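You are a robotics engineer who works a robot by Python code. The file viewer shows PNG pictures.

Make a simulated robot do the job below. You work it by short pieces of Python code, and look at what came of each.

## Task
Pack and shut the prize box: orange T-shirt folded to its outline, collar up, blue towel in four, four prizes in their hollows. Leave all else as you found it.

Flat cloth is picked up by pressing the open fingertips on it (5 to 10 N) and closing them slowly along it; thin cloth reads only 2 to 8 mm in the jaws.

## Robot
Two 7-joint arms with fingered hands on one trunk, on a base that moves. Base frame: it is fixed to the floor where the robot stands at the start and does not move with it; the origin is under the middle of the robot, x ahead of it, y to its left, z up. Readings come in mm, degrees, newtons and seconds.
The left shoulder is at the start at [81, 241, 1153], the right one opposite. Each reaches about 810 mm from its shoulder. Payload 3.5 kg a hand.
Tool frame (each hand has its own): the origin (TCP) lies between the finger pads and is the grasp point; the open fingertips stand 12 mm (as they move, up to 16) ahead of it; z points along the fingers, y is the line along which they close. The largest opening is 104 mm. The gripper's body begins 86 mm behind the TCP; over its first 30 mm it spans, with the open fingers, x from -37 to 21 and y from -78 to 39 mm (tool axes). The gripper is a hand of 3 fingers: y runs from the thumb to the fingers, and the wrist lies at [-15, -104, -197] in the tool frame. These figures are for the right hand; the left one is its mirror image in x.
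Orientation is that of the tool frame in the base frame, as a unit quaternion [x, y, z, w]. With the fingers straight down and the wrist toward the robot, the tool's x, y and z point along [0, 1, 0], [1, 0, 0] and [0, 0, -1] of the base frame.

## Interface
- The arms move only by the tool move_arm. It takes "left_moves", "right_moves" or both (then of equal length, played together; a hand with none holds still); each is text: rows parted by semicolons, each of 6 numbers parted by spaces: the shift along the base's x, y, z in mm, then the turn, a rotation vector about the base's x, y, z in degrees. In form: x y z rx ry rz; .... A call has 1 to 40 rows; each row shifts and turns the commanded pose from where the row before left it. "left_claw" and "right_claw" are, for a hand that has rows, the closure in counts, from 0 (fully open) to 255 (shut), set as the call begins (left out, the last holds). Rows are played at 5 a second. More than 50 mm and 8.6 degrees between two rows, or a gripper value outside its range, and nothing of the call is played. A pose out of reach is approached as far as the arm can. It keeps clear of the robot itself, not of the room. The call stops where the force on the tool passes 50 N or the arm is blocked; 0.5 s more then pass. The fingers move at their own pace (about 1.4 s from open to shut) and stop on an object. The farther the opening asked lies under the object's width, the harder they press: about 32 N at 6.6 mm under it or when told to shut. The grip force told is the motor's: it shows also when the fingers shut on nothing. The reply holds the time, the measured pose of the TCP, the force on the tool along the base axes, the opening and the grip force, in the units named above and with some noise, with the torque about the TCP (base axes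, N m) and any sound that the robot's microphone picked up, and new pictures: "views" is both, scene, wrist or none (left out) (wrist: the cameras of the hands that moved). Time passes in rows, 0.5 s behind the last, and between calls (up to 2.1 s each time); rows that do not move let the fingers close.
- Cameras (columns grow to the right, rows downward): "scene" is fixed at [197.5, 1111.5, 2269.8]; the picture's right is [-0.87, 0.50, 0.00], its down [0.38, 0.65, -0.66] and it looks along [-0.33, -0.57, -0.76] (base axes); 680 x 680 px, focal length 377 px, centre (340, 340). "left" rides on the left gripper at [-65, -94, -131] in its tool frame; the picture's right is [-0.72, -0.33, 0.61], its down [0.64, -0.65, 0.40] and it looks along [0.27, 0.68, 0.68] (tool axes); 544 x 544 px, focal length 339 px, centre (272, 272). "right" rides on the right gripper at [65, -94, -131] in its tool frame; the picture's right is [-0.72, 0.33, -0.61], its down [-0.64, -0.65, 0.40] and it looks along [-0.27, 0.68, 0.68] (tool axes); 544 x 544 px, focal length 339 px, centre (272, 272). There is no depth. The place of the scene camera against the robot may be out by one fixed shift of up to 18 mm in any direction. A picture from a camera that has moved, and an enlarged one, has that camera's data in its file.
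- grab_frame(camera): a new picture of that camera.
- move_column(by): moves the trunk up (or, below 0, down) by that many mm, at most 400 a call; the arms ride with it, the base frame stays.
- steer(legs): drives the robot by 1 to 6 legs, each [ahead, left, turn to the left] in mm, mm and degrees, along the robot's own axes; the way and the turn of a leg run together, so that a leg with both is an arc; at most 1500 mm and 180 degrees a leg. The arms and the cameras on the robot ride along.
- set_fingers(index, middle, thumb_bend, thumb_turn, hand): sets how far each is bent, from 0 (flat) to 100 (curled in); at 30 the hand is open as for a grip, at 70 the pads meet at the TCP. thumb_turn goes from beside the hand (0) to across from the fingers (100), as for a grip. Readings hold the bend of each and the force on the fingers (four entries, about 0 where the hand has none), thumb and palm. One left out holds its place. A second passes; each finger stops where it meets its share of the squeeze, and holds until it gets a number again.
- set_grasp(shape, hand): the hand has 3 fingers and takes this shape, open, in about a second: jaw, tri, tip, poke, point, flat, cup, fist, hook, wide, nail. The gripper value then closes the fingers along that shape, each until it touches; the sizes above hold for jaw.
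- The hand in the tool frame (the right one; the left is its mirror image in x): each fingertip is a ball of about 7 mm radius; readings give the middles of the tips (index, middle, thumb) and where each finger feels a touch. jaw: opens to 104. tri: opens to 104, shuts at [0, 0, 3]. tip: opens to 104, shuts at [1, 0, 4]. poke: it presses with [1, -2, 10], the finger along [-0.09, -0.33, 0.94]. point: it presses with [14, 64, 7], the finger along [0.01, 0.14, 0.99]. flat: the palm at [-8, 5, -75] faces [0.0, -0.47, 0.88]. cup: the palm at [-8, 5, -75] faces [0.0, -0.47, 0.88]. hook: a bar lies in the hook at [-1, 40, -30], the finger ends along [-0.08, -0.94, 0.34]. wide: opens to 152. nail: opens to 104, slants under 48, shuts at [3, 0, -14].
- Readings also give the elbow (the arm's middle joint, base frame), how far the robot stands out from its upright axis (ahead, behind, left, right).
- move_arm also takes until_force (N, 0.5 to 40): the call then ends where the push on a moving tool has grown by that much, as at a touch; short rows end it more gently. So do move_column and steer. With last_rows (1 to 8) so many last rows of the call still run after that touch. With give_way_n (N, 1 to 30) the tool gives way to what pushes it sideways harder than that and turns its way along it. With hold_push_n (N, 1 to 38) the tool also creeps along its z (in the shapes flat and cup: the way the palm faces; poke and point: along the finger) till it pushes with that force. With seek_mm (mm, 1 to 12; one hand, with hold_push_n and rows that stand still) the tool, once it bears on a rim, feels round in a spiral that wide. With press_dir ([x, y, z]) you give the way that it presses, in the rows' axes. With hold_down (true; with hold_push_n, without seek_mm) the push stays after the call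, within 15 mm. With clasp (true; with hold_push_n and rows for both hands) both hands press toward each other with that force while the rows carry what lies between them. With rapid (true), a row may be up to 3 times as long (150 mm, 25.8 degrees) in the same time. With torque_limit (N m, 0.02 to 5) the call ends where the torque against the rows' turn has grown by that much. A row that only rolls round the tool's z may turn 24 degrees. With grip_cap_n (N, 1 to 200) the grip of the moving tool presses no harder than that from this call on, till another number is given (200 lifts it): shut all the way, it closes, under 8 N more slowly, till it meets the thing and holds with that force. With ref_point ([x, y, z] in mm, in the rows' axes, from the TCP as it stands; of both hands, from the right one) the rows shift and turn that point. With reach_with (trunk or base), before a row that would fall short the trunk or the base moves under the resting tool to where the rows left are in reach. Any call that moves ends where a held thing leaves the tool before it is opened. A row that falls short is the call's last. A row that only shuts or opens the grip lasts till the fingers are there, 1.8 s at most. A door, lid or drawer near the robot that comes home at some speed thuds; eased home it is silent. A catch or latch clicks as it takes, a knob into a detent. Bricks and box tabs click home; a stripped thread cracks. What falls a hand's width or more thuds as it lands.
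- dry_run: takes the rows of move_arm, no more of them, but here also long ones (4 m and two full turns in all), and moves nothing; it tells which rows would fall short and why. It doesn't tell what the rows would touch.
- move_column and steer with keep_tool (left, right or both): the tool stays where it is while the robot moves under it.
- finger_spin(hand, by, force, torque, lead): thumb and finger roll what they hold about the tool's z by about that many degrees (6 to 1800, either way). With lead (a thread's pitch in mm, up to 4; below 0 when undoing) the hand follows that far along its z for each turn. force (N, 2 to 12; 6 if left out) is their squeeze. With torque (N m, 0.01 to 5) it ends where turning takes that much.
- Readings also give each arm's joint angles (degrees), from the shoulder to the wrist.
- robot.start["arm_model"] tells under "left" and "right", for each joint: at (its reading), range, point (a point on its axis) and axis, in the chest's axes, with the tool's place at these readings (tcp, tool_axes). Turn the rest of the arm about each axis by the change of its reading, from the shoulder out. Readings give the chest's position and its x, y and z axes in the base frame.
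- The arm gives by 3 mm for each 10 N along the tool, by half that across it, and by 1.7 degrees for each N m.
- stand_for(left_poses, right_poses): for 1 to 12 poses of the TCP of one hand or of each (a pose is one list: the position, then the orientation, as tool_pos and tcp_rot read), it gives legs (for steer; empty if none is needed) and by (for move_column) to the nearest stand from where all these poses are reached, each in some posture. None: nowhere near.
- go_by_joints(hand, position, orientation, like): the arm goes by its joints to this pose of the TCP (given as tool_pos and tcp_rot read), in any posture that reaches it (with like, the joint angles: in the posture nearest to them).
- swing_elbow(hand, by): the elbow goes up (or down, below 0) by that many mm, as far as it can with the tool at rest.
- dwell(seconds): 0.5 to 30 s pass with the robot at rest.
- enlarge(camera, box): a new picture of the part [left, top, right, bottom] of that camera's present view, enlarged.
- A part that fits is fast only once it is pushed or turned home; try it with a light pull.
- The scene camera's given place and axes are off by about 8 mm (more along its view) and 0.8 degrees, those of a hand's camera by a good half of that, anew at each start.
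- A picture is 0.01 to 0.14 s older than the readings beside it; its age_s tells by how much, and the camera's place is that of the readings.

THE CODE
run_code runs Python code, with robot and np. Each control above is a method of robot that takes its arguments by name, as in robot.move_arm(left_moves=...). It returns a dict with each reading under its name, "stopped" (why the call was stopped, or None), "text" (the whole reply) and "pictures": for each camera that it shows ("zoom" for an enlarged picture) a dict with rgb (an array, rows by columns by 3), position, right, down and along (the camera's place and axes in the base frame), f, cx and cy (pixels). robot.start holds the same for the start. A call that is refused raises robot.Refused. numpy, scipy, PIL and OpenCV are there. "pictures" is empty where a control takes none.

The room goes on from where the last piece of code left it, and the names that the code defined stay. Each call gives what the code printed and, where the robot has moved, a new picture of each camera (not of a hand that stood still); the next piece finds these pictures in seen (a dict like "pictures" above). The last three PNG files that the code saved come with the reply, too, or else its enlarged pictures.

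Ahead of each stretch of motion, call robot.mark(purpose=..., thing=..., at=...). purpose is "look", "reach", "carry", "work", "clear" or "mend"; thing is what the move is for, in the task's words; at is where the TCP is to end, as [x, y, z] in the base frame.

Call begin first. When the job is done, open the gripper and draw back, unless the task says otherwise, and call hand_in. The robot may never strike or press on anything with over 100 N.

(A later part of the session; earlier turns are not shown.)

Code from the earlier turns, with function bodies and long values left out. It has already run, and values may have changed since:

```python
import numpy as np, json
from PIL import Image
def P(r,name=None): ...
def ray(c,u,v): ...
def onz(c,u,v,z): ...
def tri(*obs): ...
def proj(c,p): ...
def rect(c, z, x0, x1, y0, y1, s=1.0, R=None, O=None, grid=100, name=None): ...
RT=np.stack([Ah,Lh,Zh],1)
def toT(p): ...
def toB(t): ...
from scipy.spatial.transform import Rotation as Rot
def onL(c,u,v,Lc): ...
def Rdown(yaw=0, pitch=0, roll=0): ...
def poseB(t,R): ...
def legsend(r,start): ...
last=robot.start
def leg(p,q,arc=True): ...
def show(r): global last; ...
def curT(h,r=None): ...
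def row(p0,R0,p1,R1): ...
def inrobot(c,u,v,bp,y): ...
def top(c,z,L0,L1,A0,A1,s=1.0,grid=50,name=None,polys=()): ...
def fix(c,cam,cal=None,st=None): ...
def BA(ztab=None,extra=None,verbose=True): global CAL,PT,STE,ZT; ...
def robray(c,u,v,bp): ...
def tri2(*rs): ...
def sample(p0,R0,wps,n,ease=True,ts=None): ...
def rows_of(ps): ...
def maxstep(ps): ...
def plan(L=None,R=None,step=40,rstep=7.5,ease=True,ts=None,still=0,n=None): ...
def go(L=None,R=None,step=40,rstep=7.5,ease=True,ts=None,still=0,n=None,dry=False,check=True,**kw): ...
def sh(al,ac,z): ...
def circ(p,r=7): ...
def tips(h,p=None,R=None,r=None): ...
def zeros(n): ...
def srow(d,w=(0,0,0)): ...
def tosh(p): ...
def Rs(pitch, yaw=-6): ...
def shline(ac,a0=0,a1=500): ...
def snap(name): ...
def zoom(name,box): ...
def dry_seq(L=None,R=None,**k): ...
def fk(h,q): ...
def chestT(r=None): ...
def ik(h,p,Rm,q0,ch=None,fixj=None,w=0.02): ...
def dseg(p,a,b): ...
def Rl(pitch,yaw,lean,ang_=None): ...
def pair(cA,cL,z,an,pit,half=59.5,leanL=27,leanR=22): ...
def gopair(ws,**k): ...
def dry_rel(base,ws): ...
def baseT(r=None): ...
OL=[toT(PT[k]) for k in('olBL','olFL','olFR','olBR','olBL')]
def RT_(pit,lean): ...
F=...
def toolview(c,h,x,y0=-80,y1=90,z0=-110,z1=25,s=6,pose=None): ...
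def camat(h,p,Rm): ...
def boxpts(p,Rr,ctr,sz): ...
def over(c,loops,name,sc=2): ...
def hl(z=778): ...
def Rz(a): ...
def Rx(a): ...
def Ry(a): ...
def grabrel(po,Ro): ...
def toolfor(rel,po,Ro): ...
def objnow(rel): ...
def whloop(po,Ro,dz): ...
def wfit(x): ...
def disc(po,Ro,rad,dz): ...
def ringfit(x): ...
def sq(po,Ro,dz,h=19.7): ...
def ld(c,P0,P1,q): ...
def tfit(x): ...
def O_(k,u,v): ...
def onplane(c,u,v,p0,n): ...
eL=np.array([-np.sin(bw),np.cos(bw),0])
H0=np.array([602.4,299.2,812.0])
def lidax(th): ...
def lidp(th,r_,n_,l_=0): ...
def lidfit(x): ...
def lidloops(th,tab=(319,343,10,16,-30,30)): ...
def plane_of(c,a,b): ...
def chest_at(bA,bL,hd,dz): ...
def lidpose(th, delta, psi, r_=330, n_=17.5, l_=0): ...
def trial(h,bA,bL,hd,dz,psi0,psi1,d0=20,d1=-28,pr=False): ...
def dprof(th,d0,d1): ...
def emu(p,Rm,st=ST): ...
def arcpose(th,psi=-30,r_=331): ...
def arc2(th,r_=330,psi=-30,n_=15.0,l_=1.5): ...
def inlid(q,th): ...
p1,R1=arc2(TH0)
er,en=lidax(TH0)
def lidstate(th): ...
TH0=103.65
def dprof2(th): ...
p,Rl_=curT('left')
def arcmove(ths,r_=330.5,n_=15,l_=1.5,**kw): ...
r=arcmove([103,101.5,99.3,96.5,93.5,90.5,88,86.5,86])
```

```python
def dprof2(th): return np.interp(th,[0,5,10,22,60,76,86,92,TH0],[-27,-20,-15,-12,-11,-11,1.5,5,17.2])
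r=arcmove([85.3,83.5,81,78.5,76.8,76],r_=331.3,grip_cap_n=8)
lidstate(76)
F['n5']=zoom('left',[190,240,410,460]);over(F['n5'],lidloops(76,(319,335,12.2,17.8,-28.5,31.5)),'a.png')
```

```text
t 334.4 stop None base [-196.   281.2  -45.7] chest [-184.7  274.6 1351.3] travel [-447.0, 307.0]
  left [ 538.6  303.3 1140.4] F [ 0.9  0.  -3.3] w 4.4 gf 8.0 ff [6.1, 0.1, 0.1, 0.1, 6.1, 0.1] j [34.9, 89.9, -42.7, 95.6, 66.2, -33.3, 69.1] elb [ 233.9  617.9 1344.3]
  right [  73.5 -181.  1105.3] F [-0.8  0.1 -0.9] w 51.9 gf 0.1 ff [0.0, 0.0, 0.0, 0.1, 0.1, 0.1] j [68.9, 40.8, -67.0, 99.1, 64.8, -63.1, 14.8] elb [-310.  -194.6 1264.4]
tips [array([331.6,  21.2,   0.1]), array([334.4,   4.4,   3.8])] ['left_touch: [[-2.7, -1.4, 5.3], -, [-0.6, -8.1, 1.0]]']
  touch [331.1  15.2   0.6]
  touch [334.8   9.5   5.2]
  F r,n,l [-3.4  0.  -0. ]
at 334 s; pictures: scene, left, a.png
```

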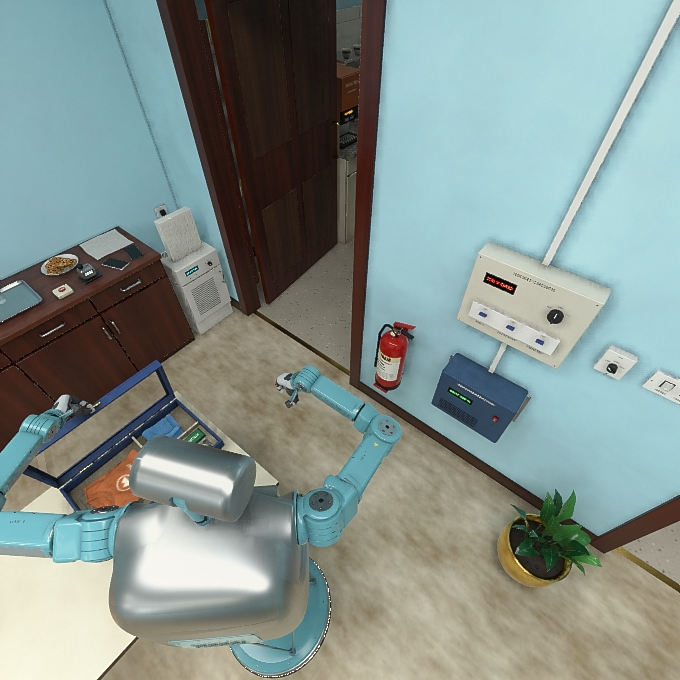

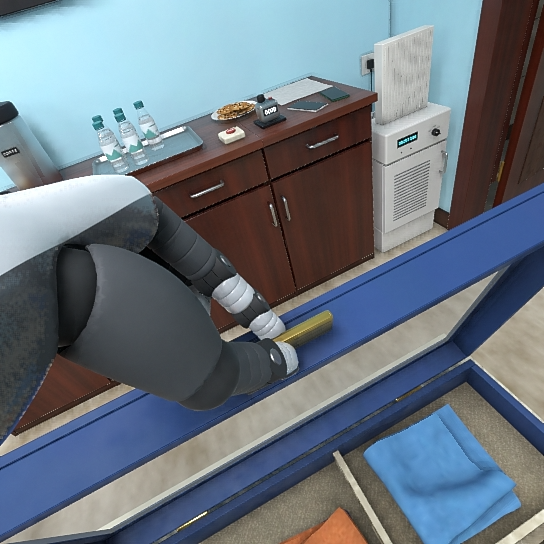

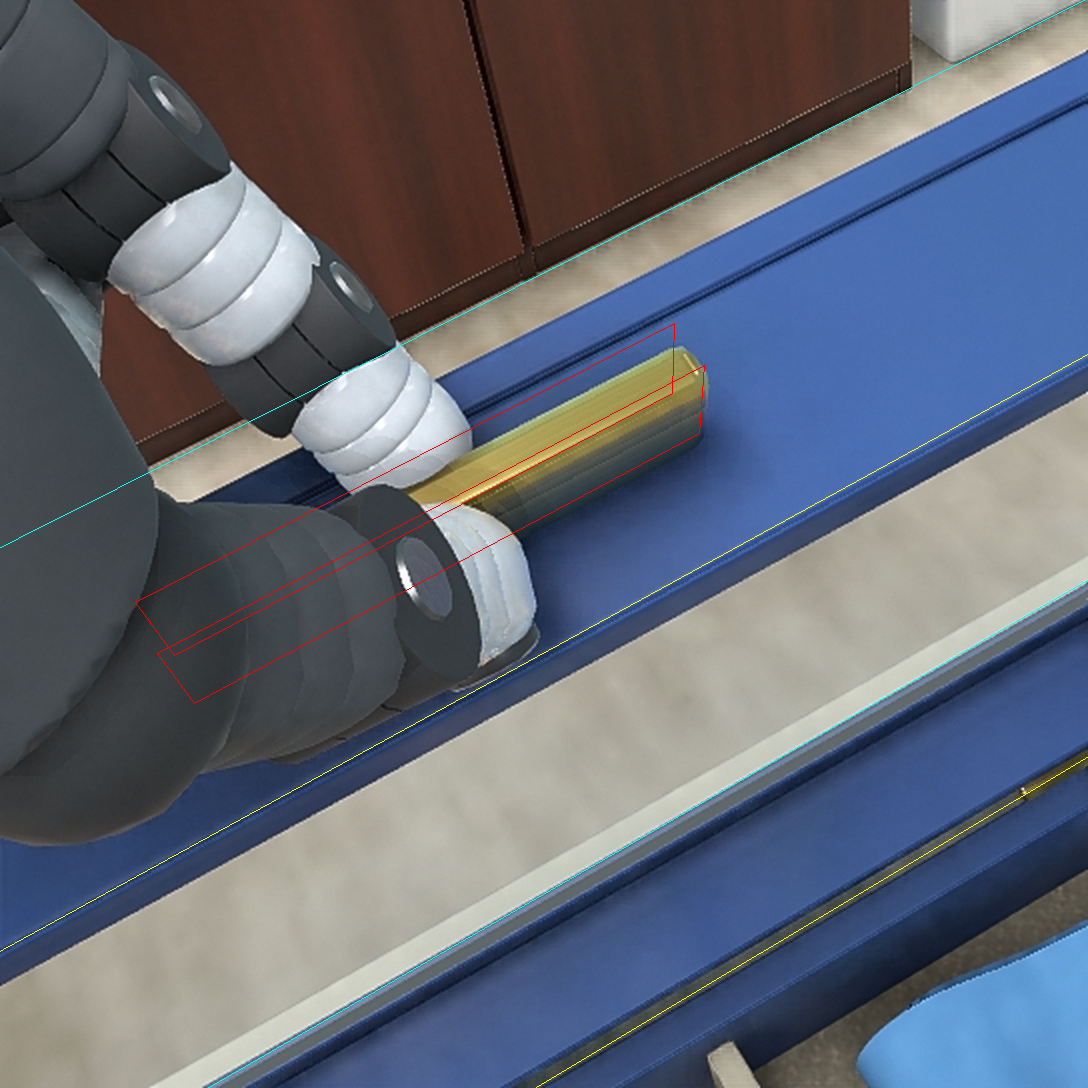

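```python
p,Rl_=curT('left');print(inlid(p+Rl_@np.array([-0.5,-0.5,3.6]),76))
r=arcmove([75.3,74,72.5,71.3,71],r_=328.3,n_=14,grip_cap_n=2.5)
lidstate(71)
F['n5']=zoom('left',[190,240,410,460]);over(F['n5'],[],'a.png')
```

```text
[331.3  16.5   3.2]
t 335.6 stop None base [-196.   281.2  -45.7] chest [-185.2  274.9 1351.3] travel [-447.0, 307.0]
  left [ 507.9  301.2 1131.5] F [-0.8  1.3 -0.1] w 5.3 gf 2.7 ff [1.7, 0.0, 0.0, 0.1, 1.9, 0.1] j [32.5, 95.3, -48.1, 106.8, 42.3, -29.7, 95.9] elb [ 227.5  629.  1365.3]
  right [  73.1 -180.9 1105.4] F [-0.9 -0.  -1.1] w 51.9 gf 0.1 ff [0.0, 0.0, 0.0, 0.0, 0.0, 0.0] j [68.9, 40.8, -67.0, 99.1, 64.8, -63.1, 14.8] elb [-310.  -194.6 1264.4]
tips [array([328.8,  18.9,   0.7]), array([333. ,   0.1,   2.6])] ['left_touch: [[-0.9, -1.0, 5.3], -, [-1.4, -7.8, 0.8]]']
  touch [328.9  12.8   0.6]
  touch [334.1   7.    3. ]
  F r,n,l [ 0.2 -0.8  1.3]
at 336 s; pictures: scene, left, a.png
```

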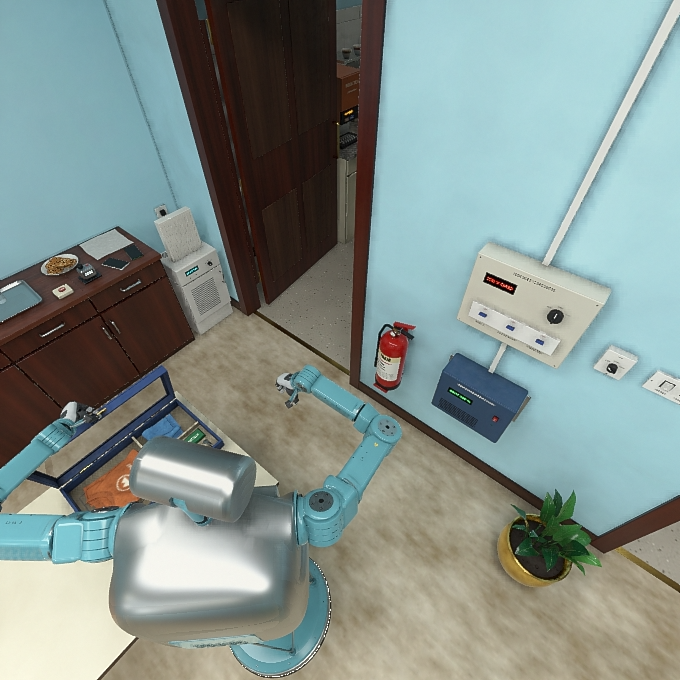

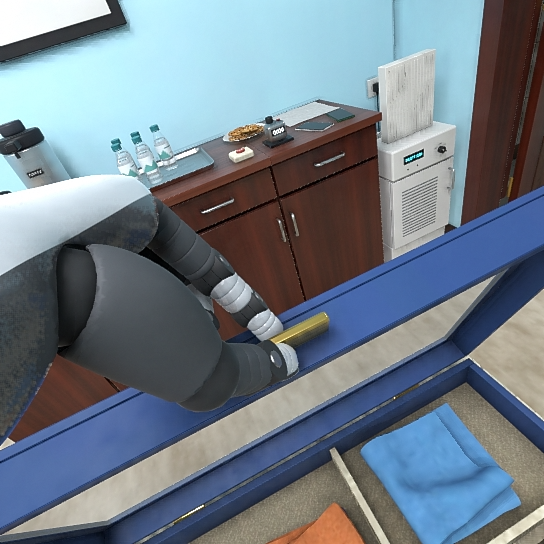

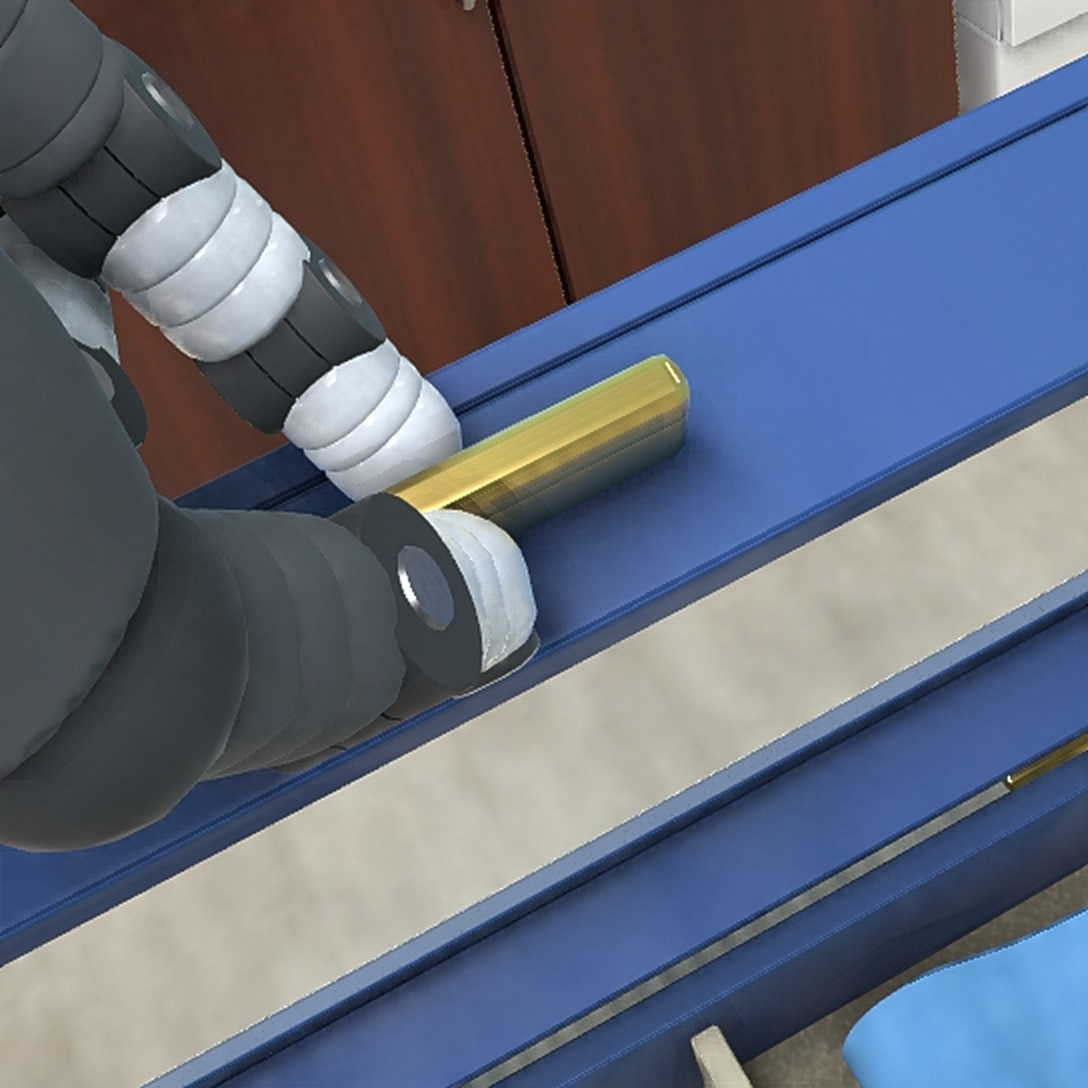

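```python
def dprof2(th): return np.interp(th,[0,4,10,18,35,60,71],[-26,-19,-12,-8,-7,-8,-11])
dry_seq(L=[arc2(t,r_=328.3,n_=14) for t in(68,64,58,52,46,40,34,28,22,16,10,5,0,-1)])
r=arcmove([70.3,68.5,66,63,60,57,54,51,48,45,42,39.3,37,35.6,35],r_=328,n_=14,grip_cap_n=8)
lidstate(35)
F['n5']=zoom('left',[190,240,410,460]);over(F['n5'],[],'a.png')
```

```text
every row is in reach
t 339.1 stop None base [-196.   281.2  -45.7] chest [-185.2  274.4 1351.3] travel [-447.0, 307.0]
  left [ 339.2  296.5 1013.2] F [-1.3 -0.9 -1.8] w 4.1 gf 4.0 ff [2.1, 0.0, 0.0, 0.1, 4.0, 0.1] j [17.3, 72.9, -83.0, 120.4, -60.4, -89.6, 144.9] elb [ 225.7  596.3 1240.8]
  right [  73.1 -181.1 1105.4] F [-0.3  0.  -0.1] w 51.9 gf 0.0 ff [0.1, 0.0, 0.0, 0.0, 0.0, 0.0] j [68.9, 40.8, -67.0, 99.1, 64.8, -63.1, 14.8] elb [-310.  -194.6 1264.4]
tips [array([328.2,  16.8,  -1.4]), array([331.3,  -1.9,   0.7])] ['left_touch: [[-1.6, -1.7, 3.9], -, [-1.7, -8.8, 2.1]]']
  touch [328.6  11.7  -0.7]
  touch [331.    4.9   0.6]
  F r,n,l [ 0.  -2.2 -0.9]
at 339 s; pictures: scene, left, a.png
```

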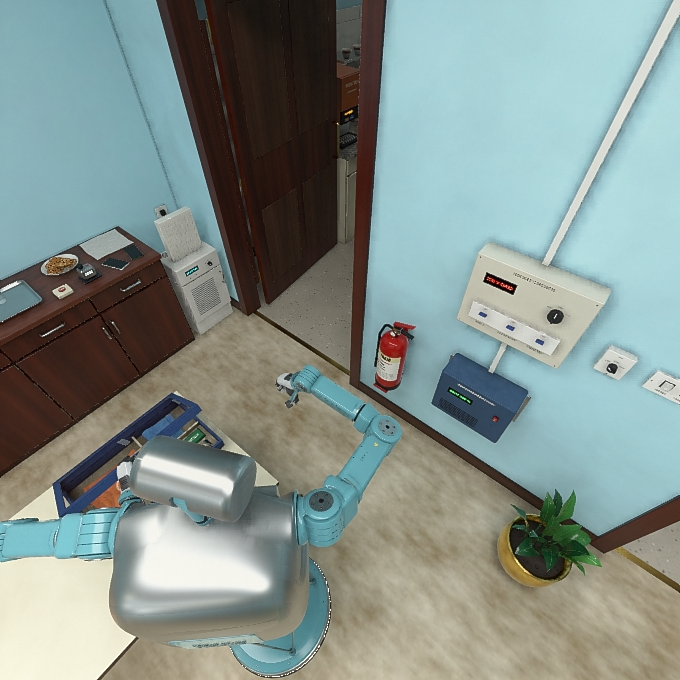

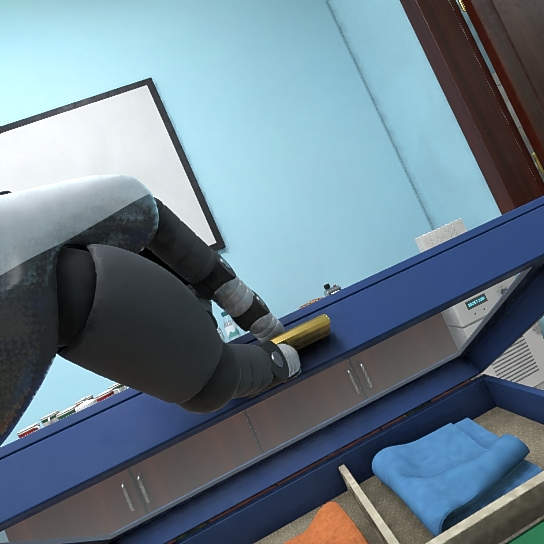

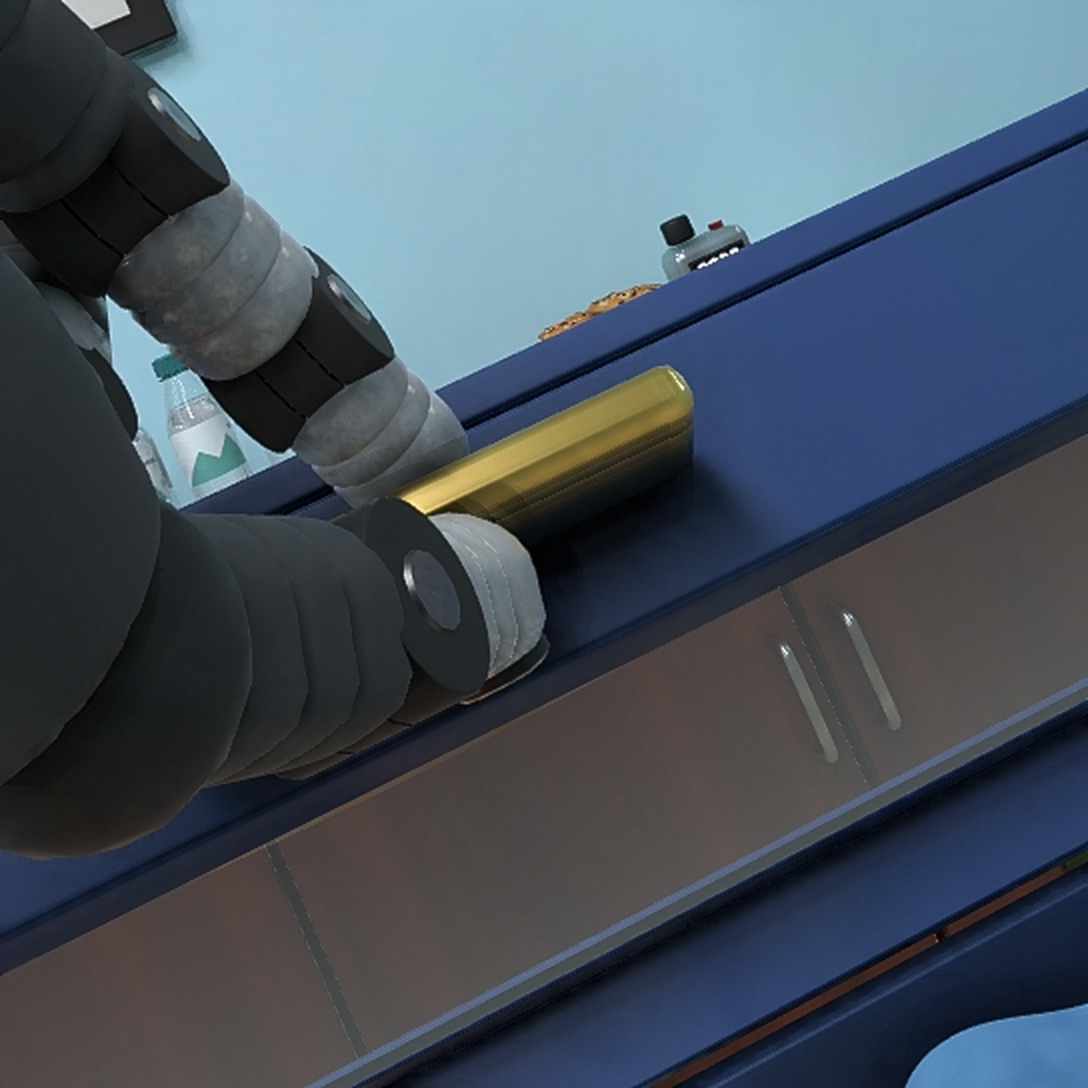

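```python
r=arcmove([34.3,32.5,30,27,24,21,18,15,12,9.3,7,5.6,5],r_=328,n_=14,grip_cap_n=9,left_claw=255)
lidstate(5)
F['n5']=zoom('left',[190,240,410,460]);over(F['n5'],[],'a.png')
```

```text
t 342.1 stop None base [-196.   281.2  -45.7] chest [-185.5  274.2 1351.5] travel [-447.0, 307.0]
  left [273.7 295.4 856.3] F [-0.4 -2.2 -2.2] w 3.0 gf 9.0 ff [7.3, 0.0, 0.1, 0.1, 9.0, 0.0] j [4.7, 34.8, -79.3, 61.7, -85.5, -100.2, 153.1] elb [ 118.8  521.9 1088.4]
  right [  73.3 -181.1 1105.3] F [-1.1 -0.  -0.7] w 51.9 gf 0.0 ff [0.0, 0.0, 0.1, 0.0, 0.1, 0.0] j [68.8, 40.7, -67.1, 99.0, 64.7, -63.0, 14.8] elb [-310.  -194.6 1264.4]
tips [array([329.1,  16.5,  -0.5]), array([333.3,   1.2,   2.4])] ['left_touch: [[-1.2, -0.8, 5.0], -, [-2.0, -9.8, 1.1]]']
  touch [328.   13.2  -0.5]
  touch [334.    5.8   2. ]
  F r,n,l [ 0.2 -2.2 -2.2]
at 342 s; pictures: scene, left, a.png
```

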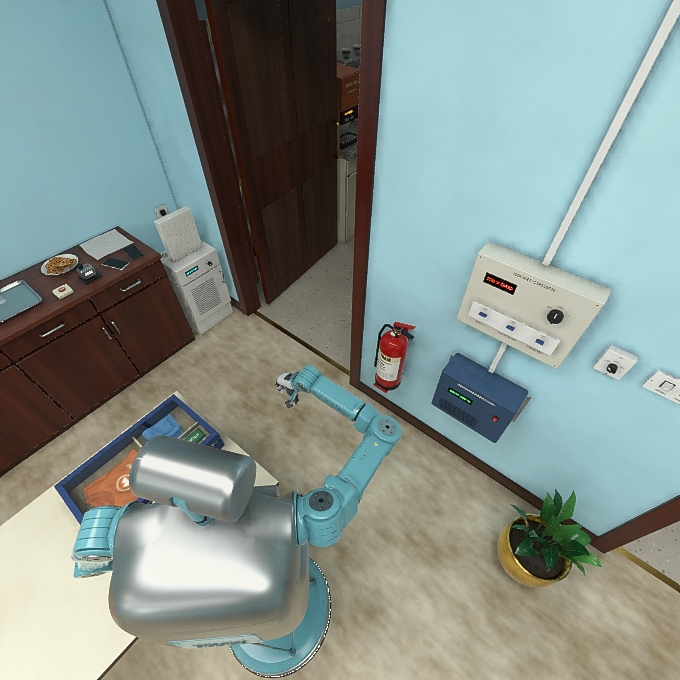

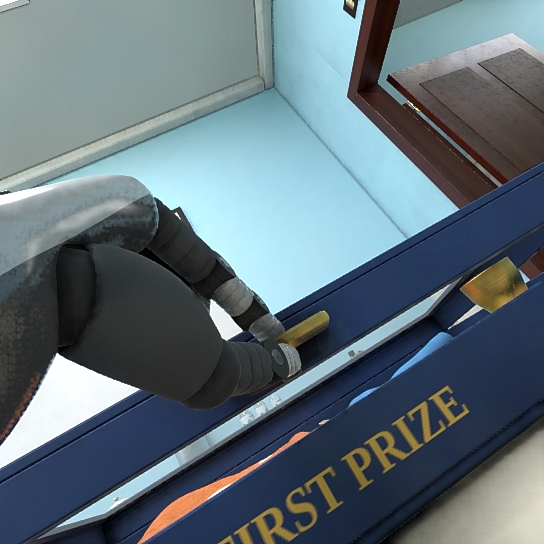

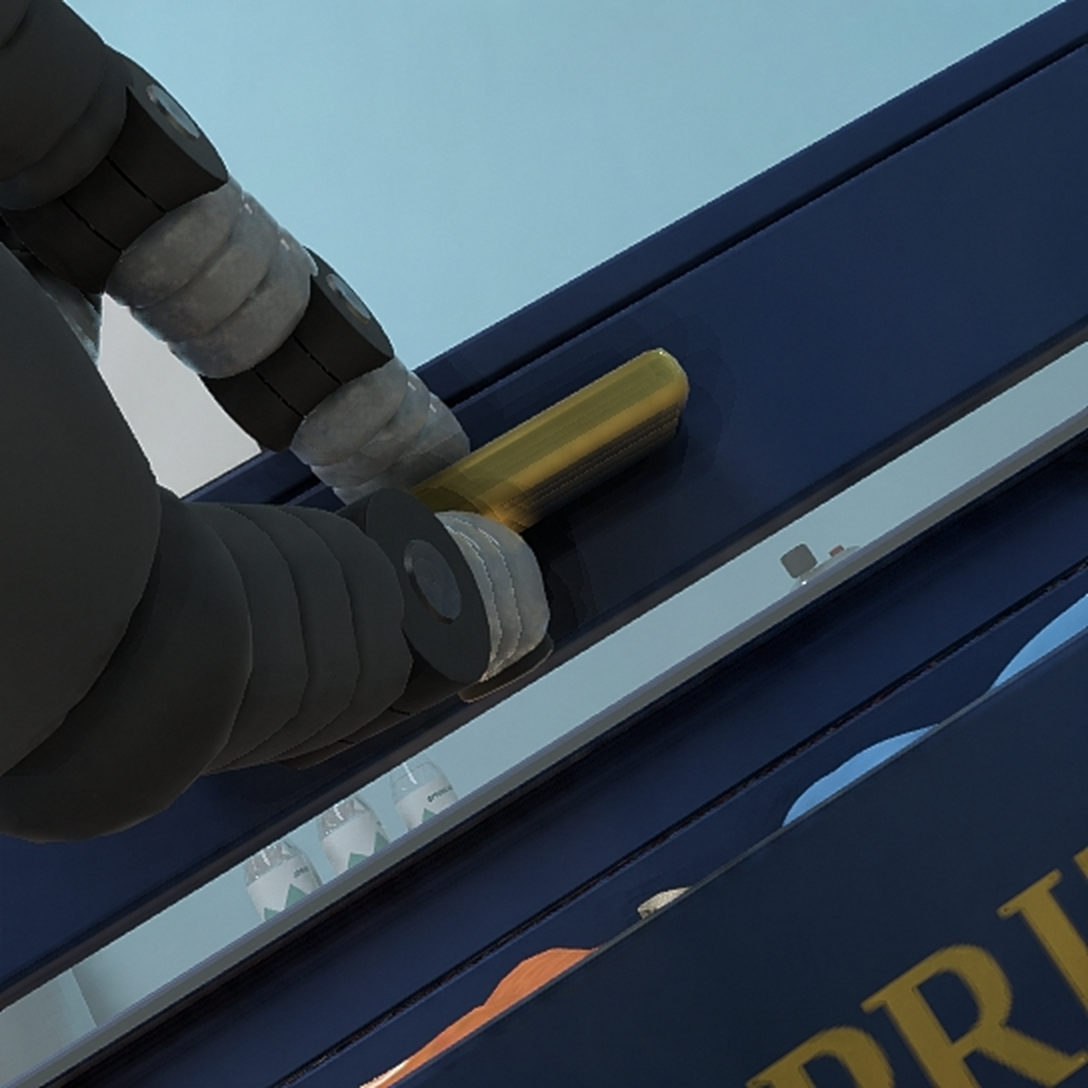

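```python
def dprof2(th): return np.interp(th,[-1,1,5,10],[-27,-24,-17.8,-12])
r=arcmove([4.5,3.7,2.9,2.2,1.6,1.1,0.6,0.1,-0.4],r_=328,n_=14,until_force=4)
lidstate(0)
F['n5']=zoom('left',[190,240,410,460]);over(F['n5'],[],'a.png')
```

```text
t 344.5 stop stopped in row 9 (left hand): the force on the tool changed by as much as was asked; the commanded pose now lies on the row's line, as far along as the tool got base [-196.   281.2  -45.7] chest [-185.9  274.1 1351.5] travel [-447.0, 307.0]
  left [271.9 295.4 831.8] F [-0.1 -2.5 -3.5] w 3.0 gf 8.9 ff [9.7, 0.1, 0.0, 0.1, 10.5, 0.0] j [4.7, 32.4, -79.7, 56.5, -84.8, -96.9, 154.1] elb [ 113.2  513.8 1083.3]
  right [  73.  -181.1 1105.2] F [-0.1 -0.1 -0.7] w 51.9 gf 0.0 ff [0.0, 0.0, 0.0, 0.1, 0.0, 0.0] j [68.8, 40.7, -67.1, 99.0, 64.8, -63.0, 14.8] elb [-310.  -194.6 1264.4]
tips [array([328. ,  21. ,  -1.2]), array([334.6,   6.3,   3. ])] ['left_touch: [[-0.9, 0.4, 5.5], -, [-1.7, -10.6, 0.4]]']
  touch [326.6  17.8  -0.6]
  touch [335.   10.    3.5]
  F r,n,l [ 0.1 -3.5 -2.5]
at 345 s; pictures: scene, left, a.png
```

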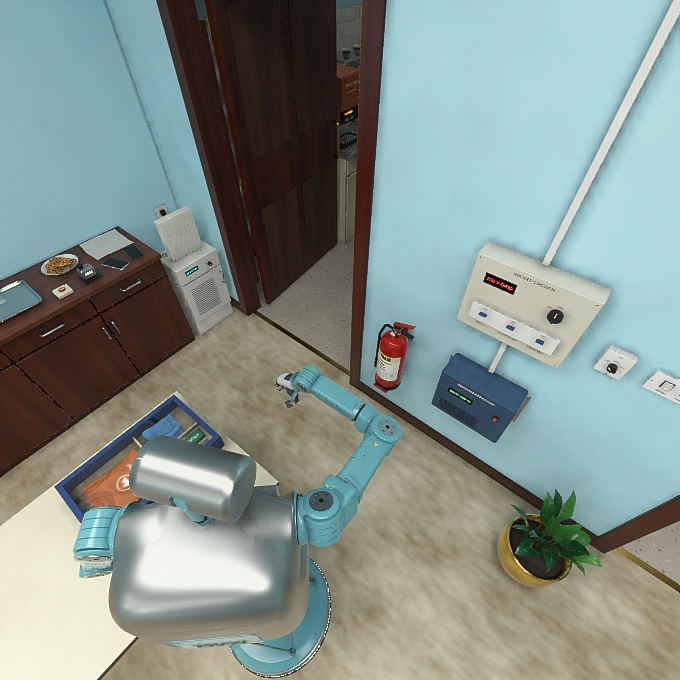

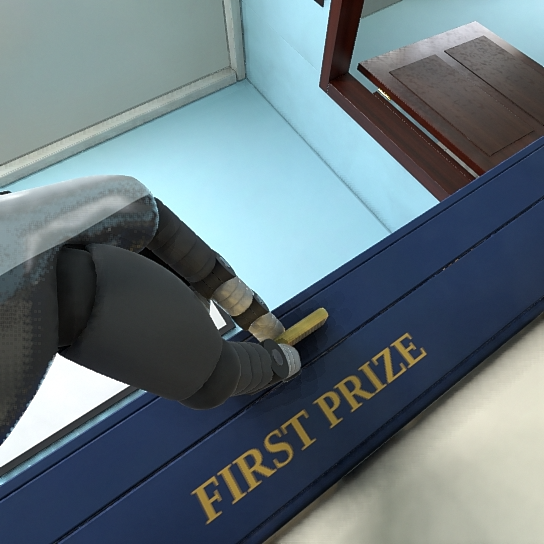

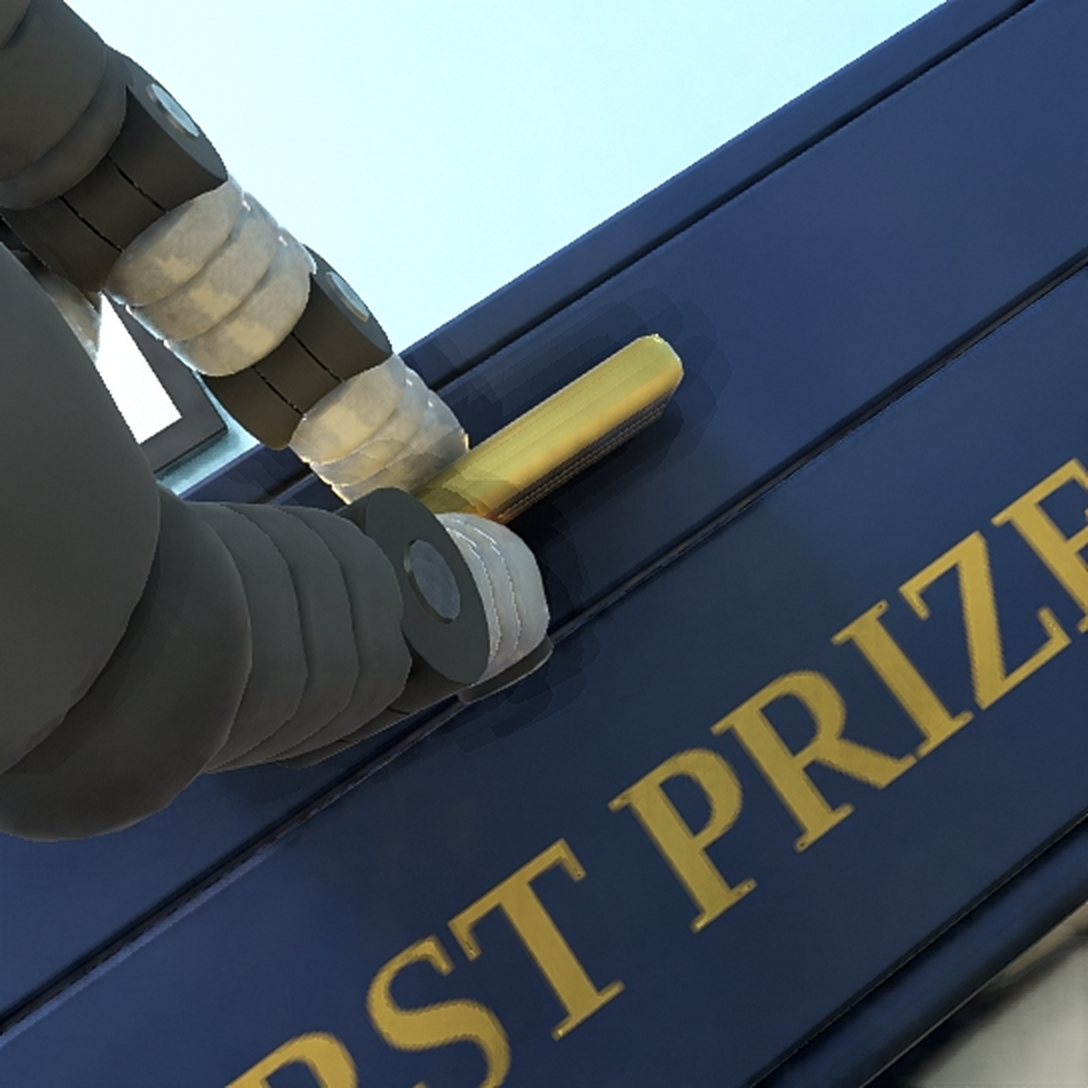

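```python
p,Rl_=curT('left')
robot.mark(purpose='clear',thing='lid of the prize box',at=list(toB([190,420,950])))
W_=[(p+[-8,3,-1],None),(p+[-32,14,2],None)]
dry_seq(L=W_+[(np.array([215,360,900.]),Rs(45,-35)),(np.array([190,420,960.]),Rs(25,-40))])
r=go(L=W_,n=5,ts=[0,.45,1],left_claw=222)
F['n6']=snap('left');F['n7']=zoom('left',[230,180,530,480]);over(F['n7'],[],'a.png')
```

```text
every row is in reach
t 346.0 stop None base [-196.   281.2  -45.7] chest [-185.8  274.3 1351.5] travel [-447.0, 307.0]
  left [239.7 310.5 832.8] F [ 0.3 -0.4  0. ] w 15.7 gf 0.1 ff [0.0, 0.1, 0.1, 0.0, 0.0, 0.0] j [1.1, 32.9, -80.1, 60.5, -85.8, -100.3, 151.2] elb [ 100.9  531.5 1084.2]
  right [  73.1 -180.9 1105.4] F [-0.5  0.7 -1.2] w 51.9 gf 0.0 ff [0.1, 0.0, 0.1, 0.1, 0.0, 0.0] j [68.8, 40.7, -67.1, 99.0, 64.8, -63.0, 14.8] elb [-310.  -194.6 1264.4]
at 346 s; pictures: scene, left, a.png
```

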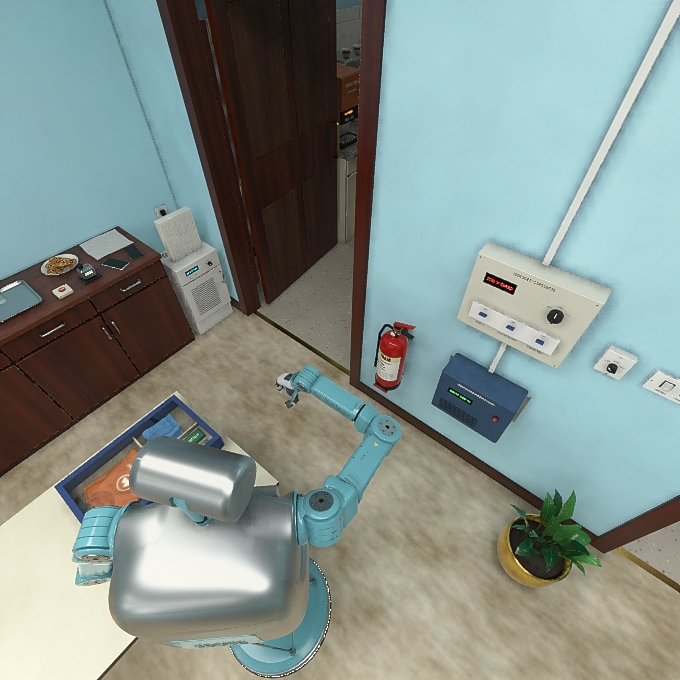

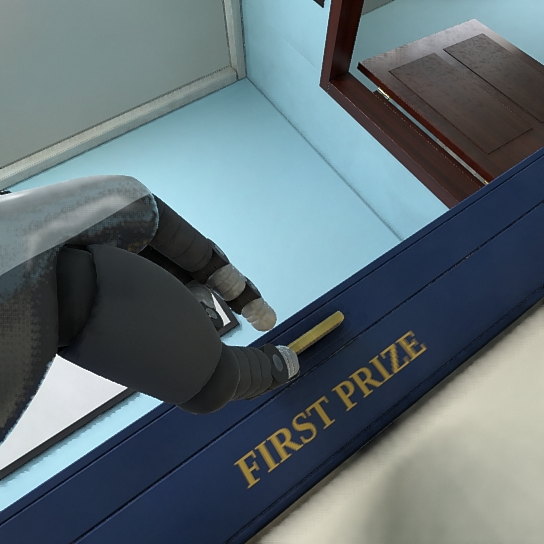

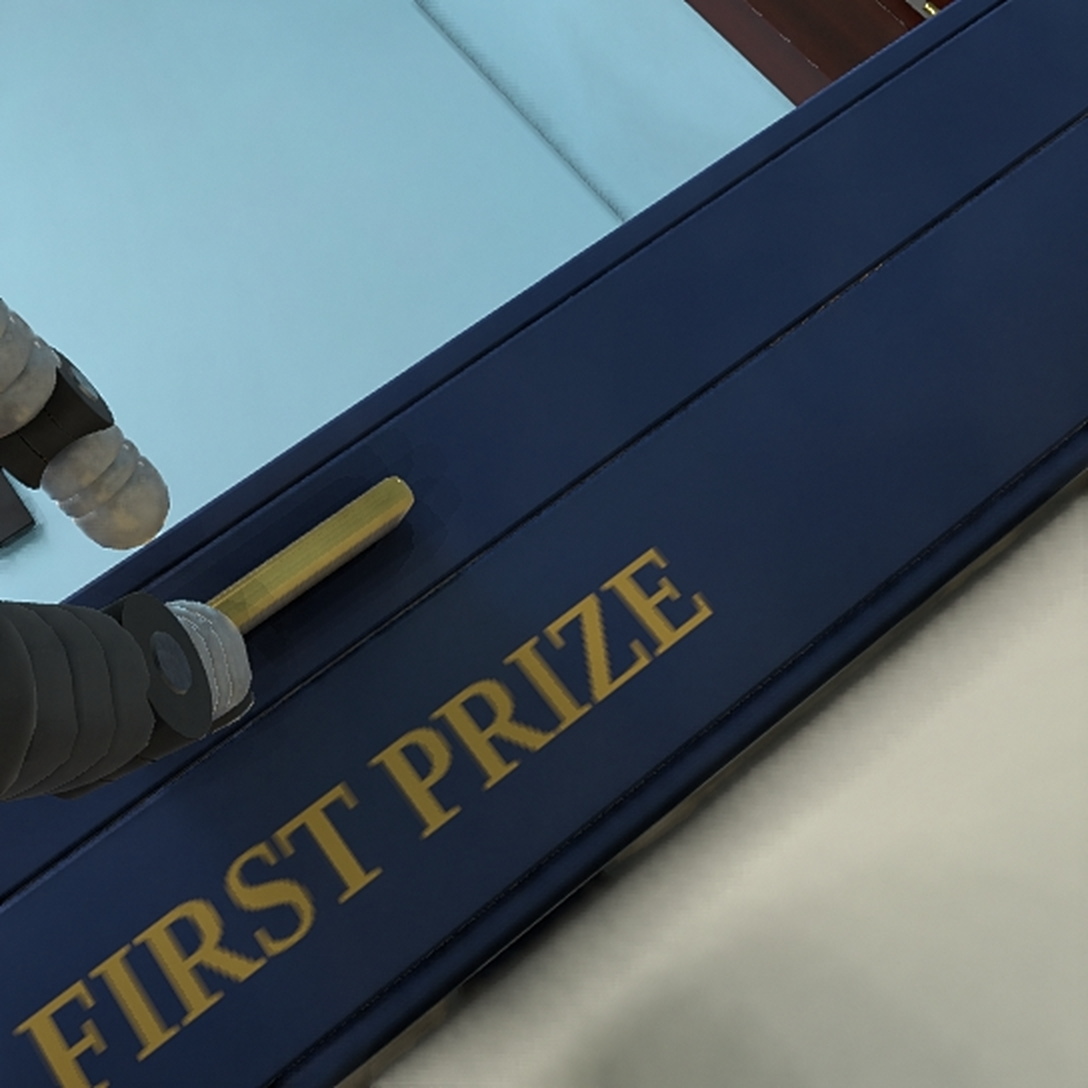

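```python
r=go(L=[(np.array([210,350,890.]),Rs(45,-32)),(np.array([185,400,1010.]),Rs(5,-30))],step=40,left_claw=0)
F['e0']=snap('left');F['e1']=zoom('scene',[50,385,230,565])
top(F['e0'],782,20,590,260,630,2.4,grid=None,polys=[list(OL)]).save('a.png')
top(F['e1'],782,20,590,260,630,2.4,grid=None).save('b.png')
F['e2']=zoom('right',[0,0,200,200]);Image.fromarray(F['e2']['rgb']).resize((1000,1000),Image.LANCZOS).save('c.png')
```

```text
DRY left hand would fall short: row 8, 9, 10 (row 8: joint 4 at its end (1 is at the shoulder); short by 10.0 mm and 3.0 degrees; the last pose is in reach with the trunk moved by 100.0 mm; with reach_with the robot looks for a place from which the rows are in reach)
Traceback (most recent call last):
  File "code163", line 1, in <module>
    r=go(L=[(np.array([210,350,890.]),Rs(45,-32)),(np.array([185,400,1010.]),Rs(5,-30))],step=40,left_claw=0)
  File "code16", line 31, in go
    if not dry: raise RuntimeError('not in reach')
                ^^^^^^^^^^^^^^^^^^^^^^^^^^^^^^^^^^
RuntimeError: not in reach
at 346 s; pictures: scene
```

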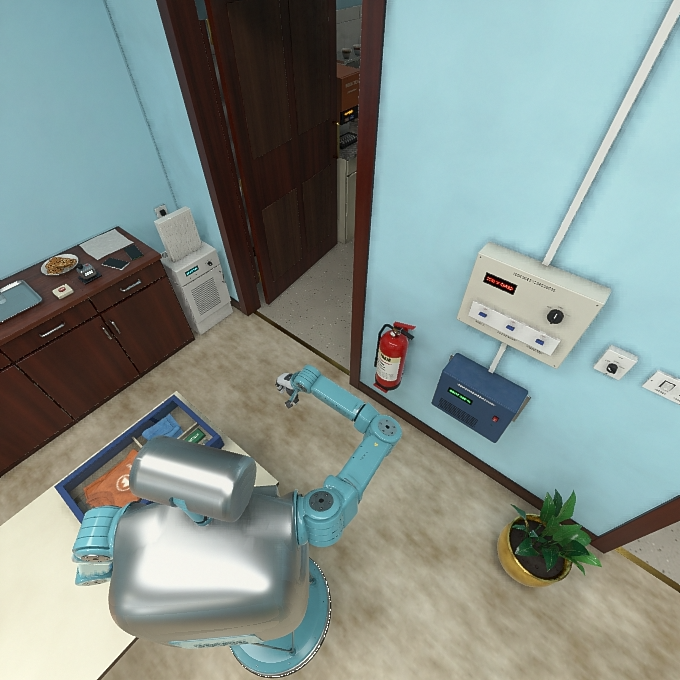

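```python
cands=[[(np.array([215,330,890.]),Rs(45,-30)),(np.array([205,320,965.]),Rs(10,-25))],[(np.array([215,335,885.]),Rs(45,-30)),(np.array([200,350,945.]),Rs(15,-25))]]
for W_ in cands:
    t=robot.dry_run(**plan(W_,None,40,7.5,True,None,0,None))['text'];print(t[:200])
    if t.startswith('every row'):break
r=go(L=W_,step=40,left_claw=0)
F['e0']=snap('left');F['e1']=zoom('scene',[50,385,230,565])
top(F['e0'],782,20,590,260,630,2.4,grid=None,polys=[list(OL)]).save('a.png')
top(F['e1'],782,20,590,260,630,2.4,grid=None).save('b.png')
F['e2']=zoom('right',[0,0,200,200]);Image.fromarray(F['e2']['rgb']).resize((1000,1000),Image.LANCZOS).save('c.png')
```

```text
left hand would fall short: row 10 (row 10: joint 4 at its end (1 is at the shoulder); short by 3.0 mm and 1.0 degrees; the last pose is in reach with the trunk moved by 50.0 mm; with reach_with the r
every row is in reach
left fingertips at the last pose, as now bent (base frame): [[528.0, 440.0, 944.0], [541.0, 468.0, 992.0], [530.0, 467.0, 938.0]]
t 348.3 stop None base [-196.1  281.1  -45.7] chest [-185.8  274.2 1351.5] travel [-447.0, 307.0]
  left [201.1 351.1 944.5] F [-0.2  0.9  0.6] w 96.8 gf 0.0 ff [0.0, 0.0, 0.0, 0.1, 0.0, 0.0] j [-1.3, 76.1, -73.8, 140.0, -37.7, -82.4, 116.5] elb [ 206.4  625.4 1252.1]
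  right [  73.1 -181.1 1105.3] F [-0.   0.5  0.2] w 51.9 gf 0.0 ff [0.0, 0.0, 0.0, 0.0, 0.0, 0.0] j [68.8, 40.7, -67.1, 99.0, 64.7, -63.0, 14.8] elb [-310.  -194.6 1264.4]
at 350 s; pictures: scene, left, a.png, b.png, c.png
```

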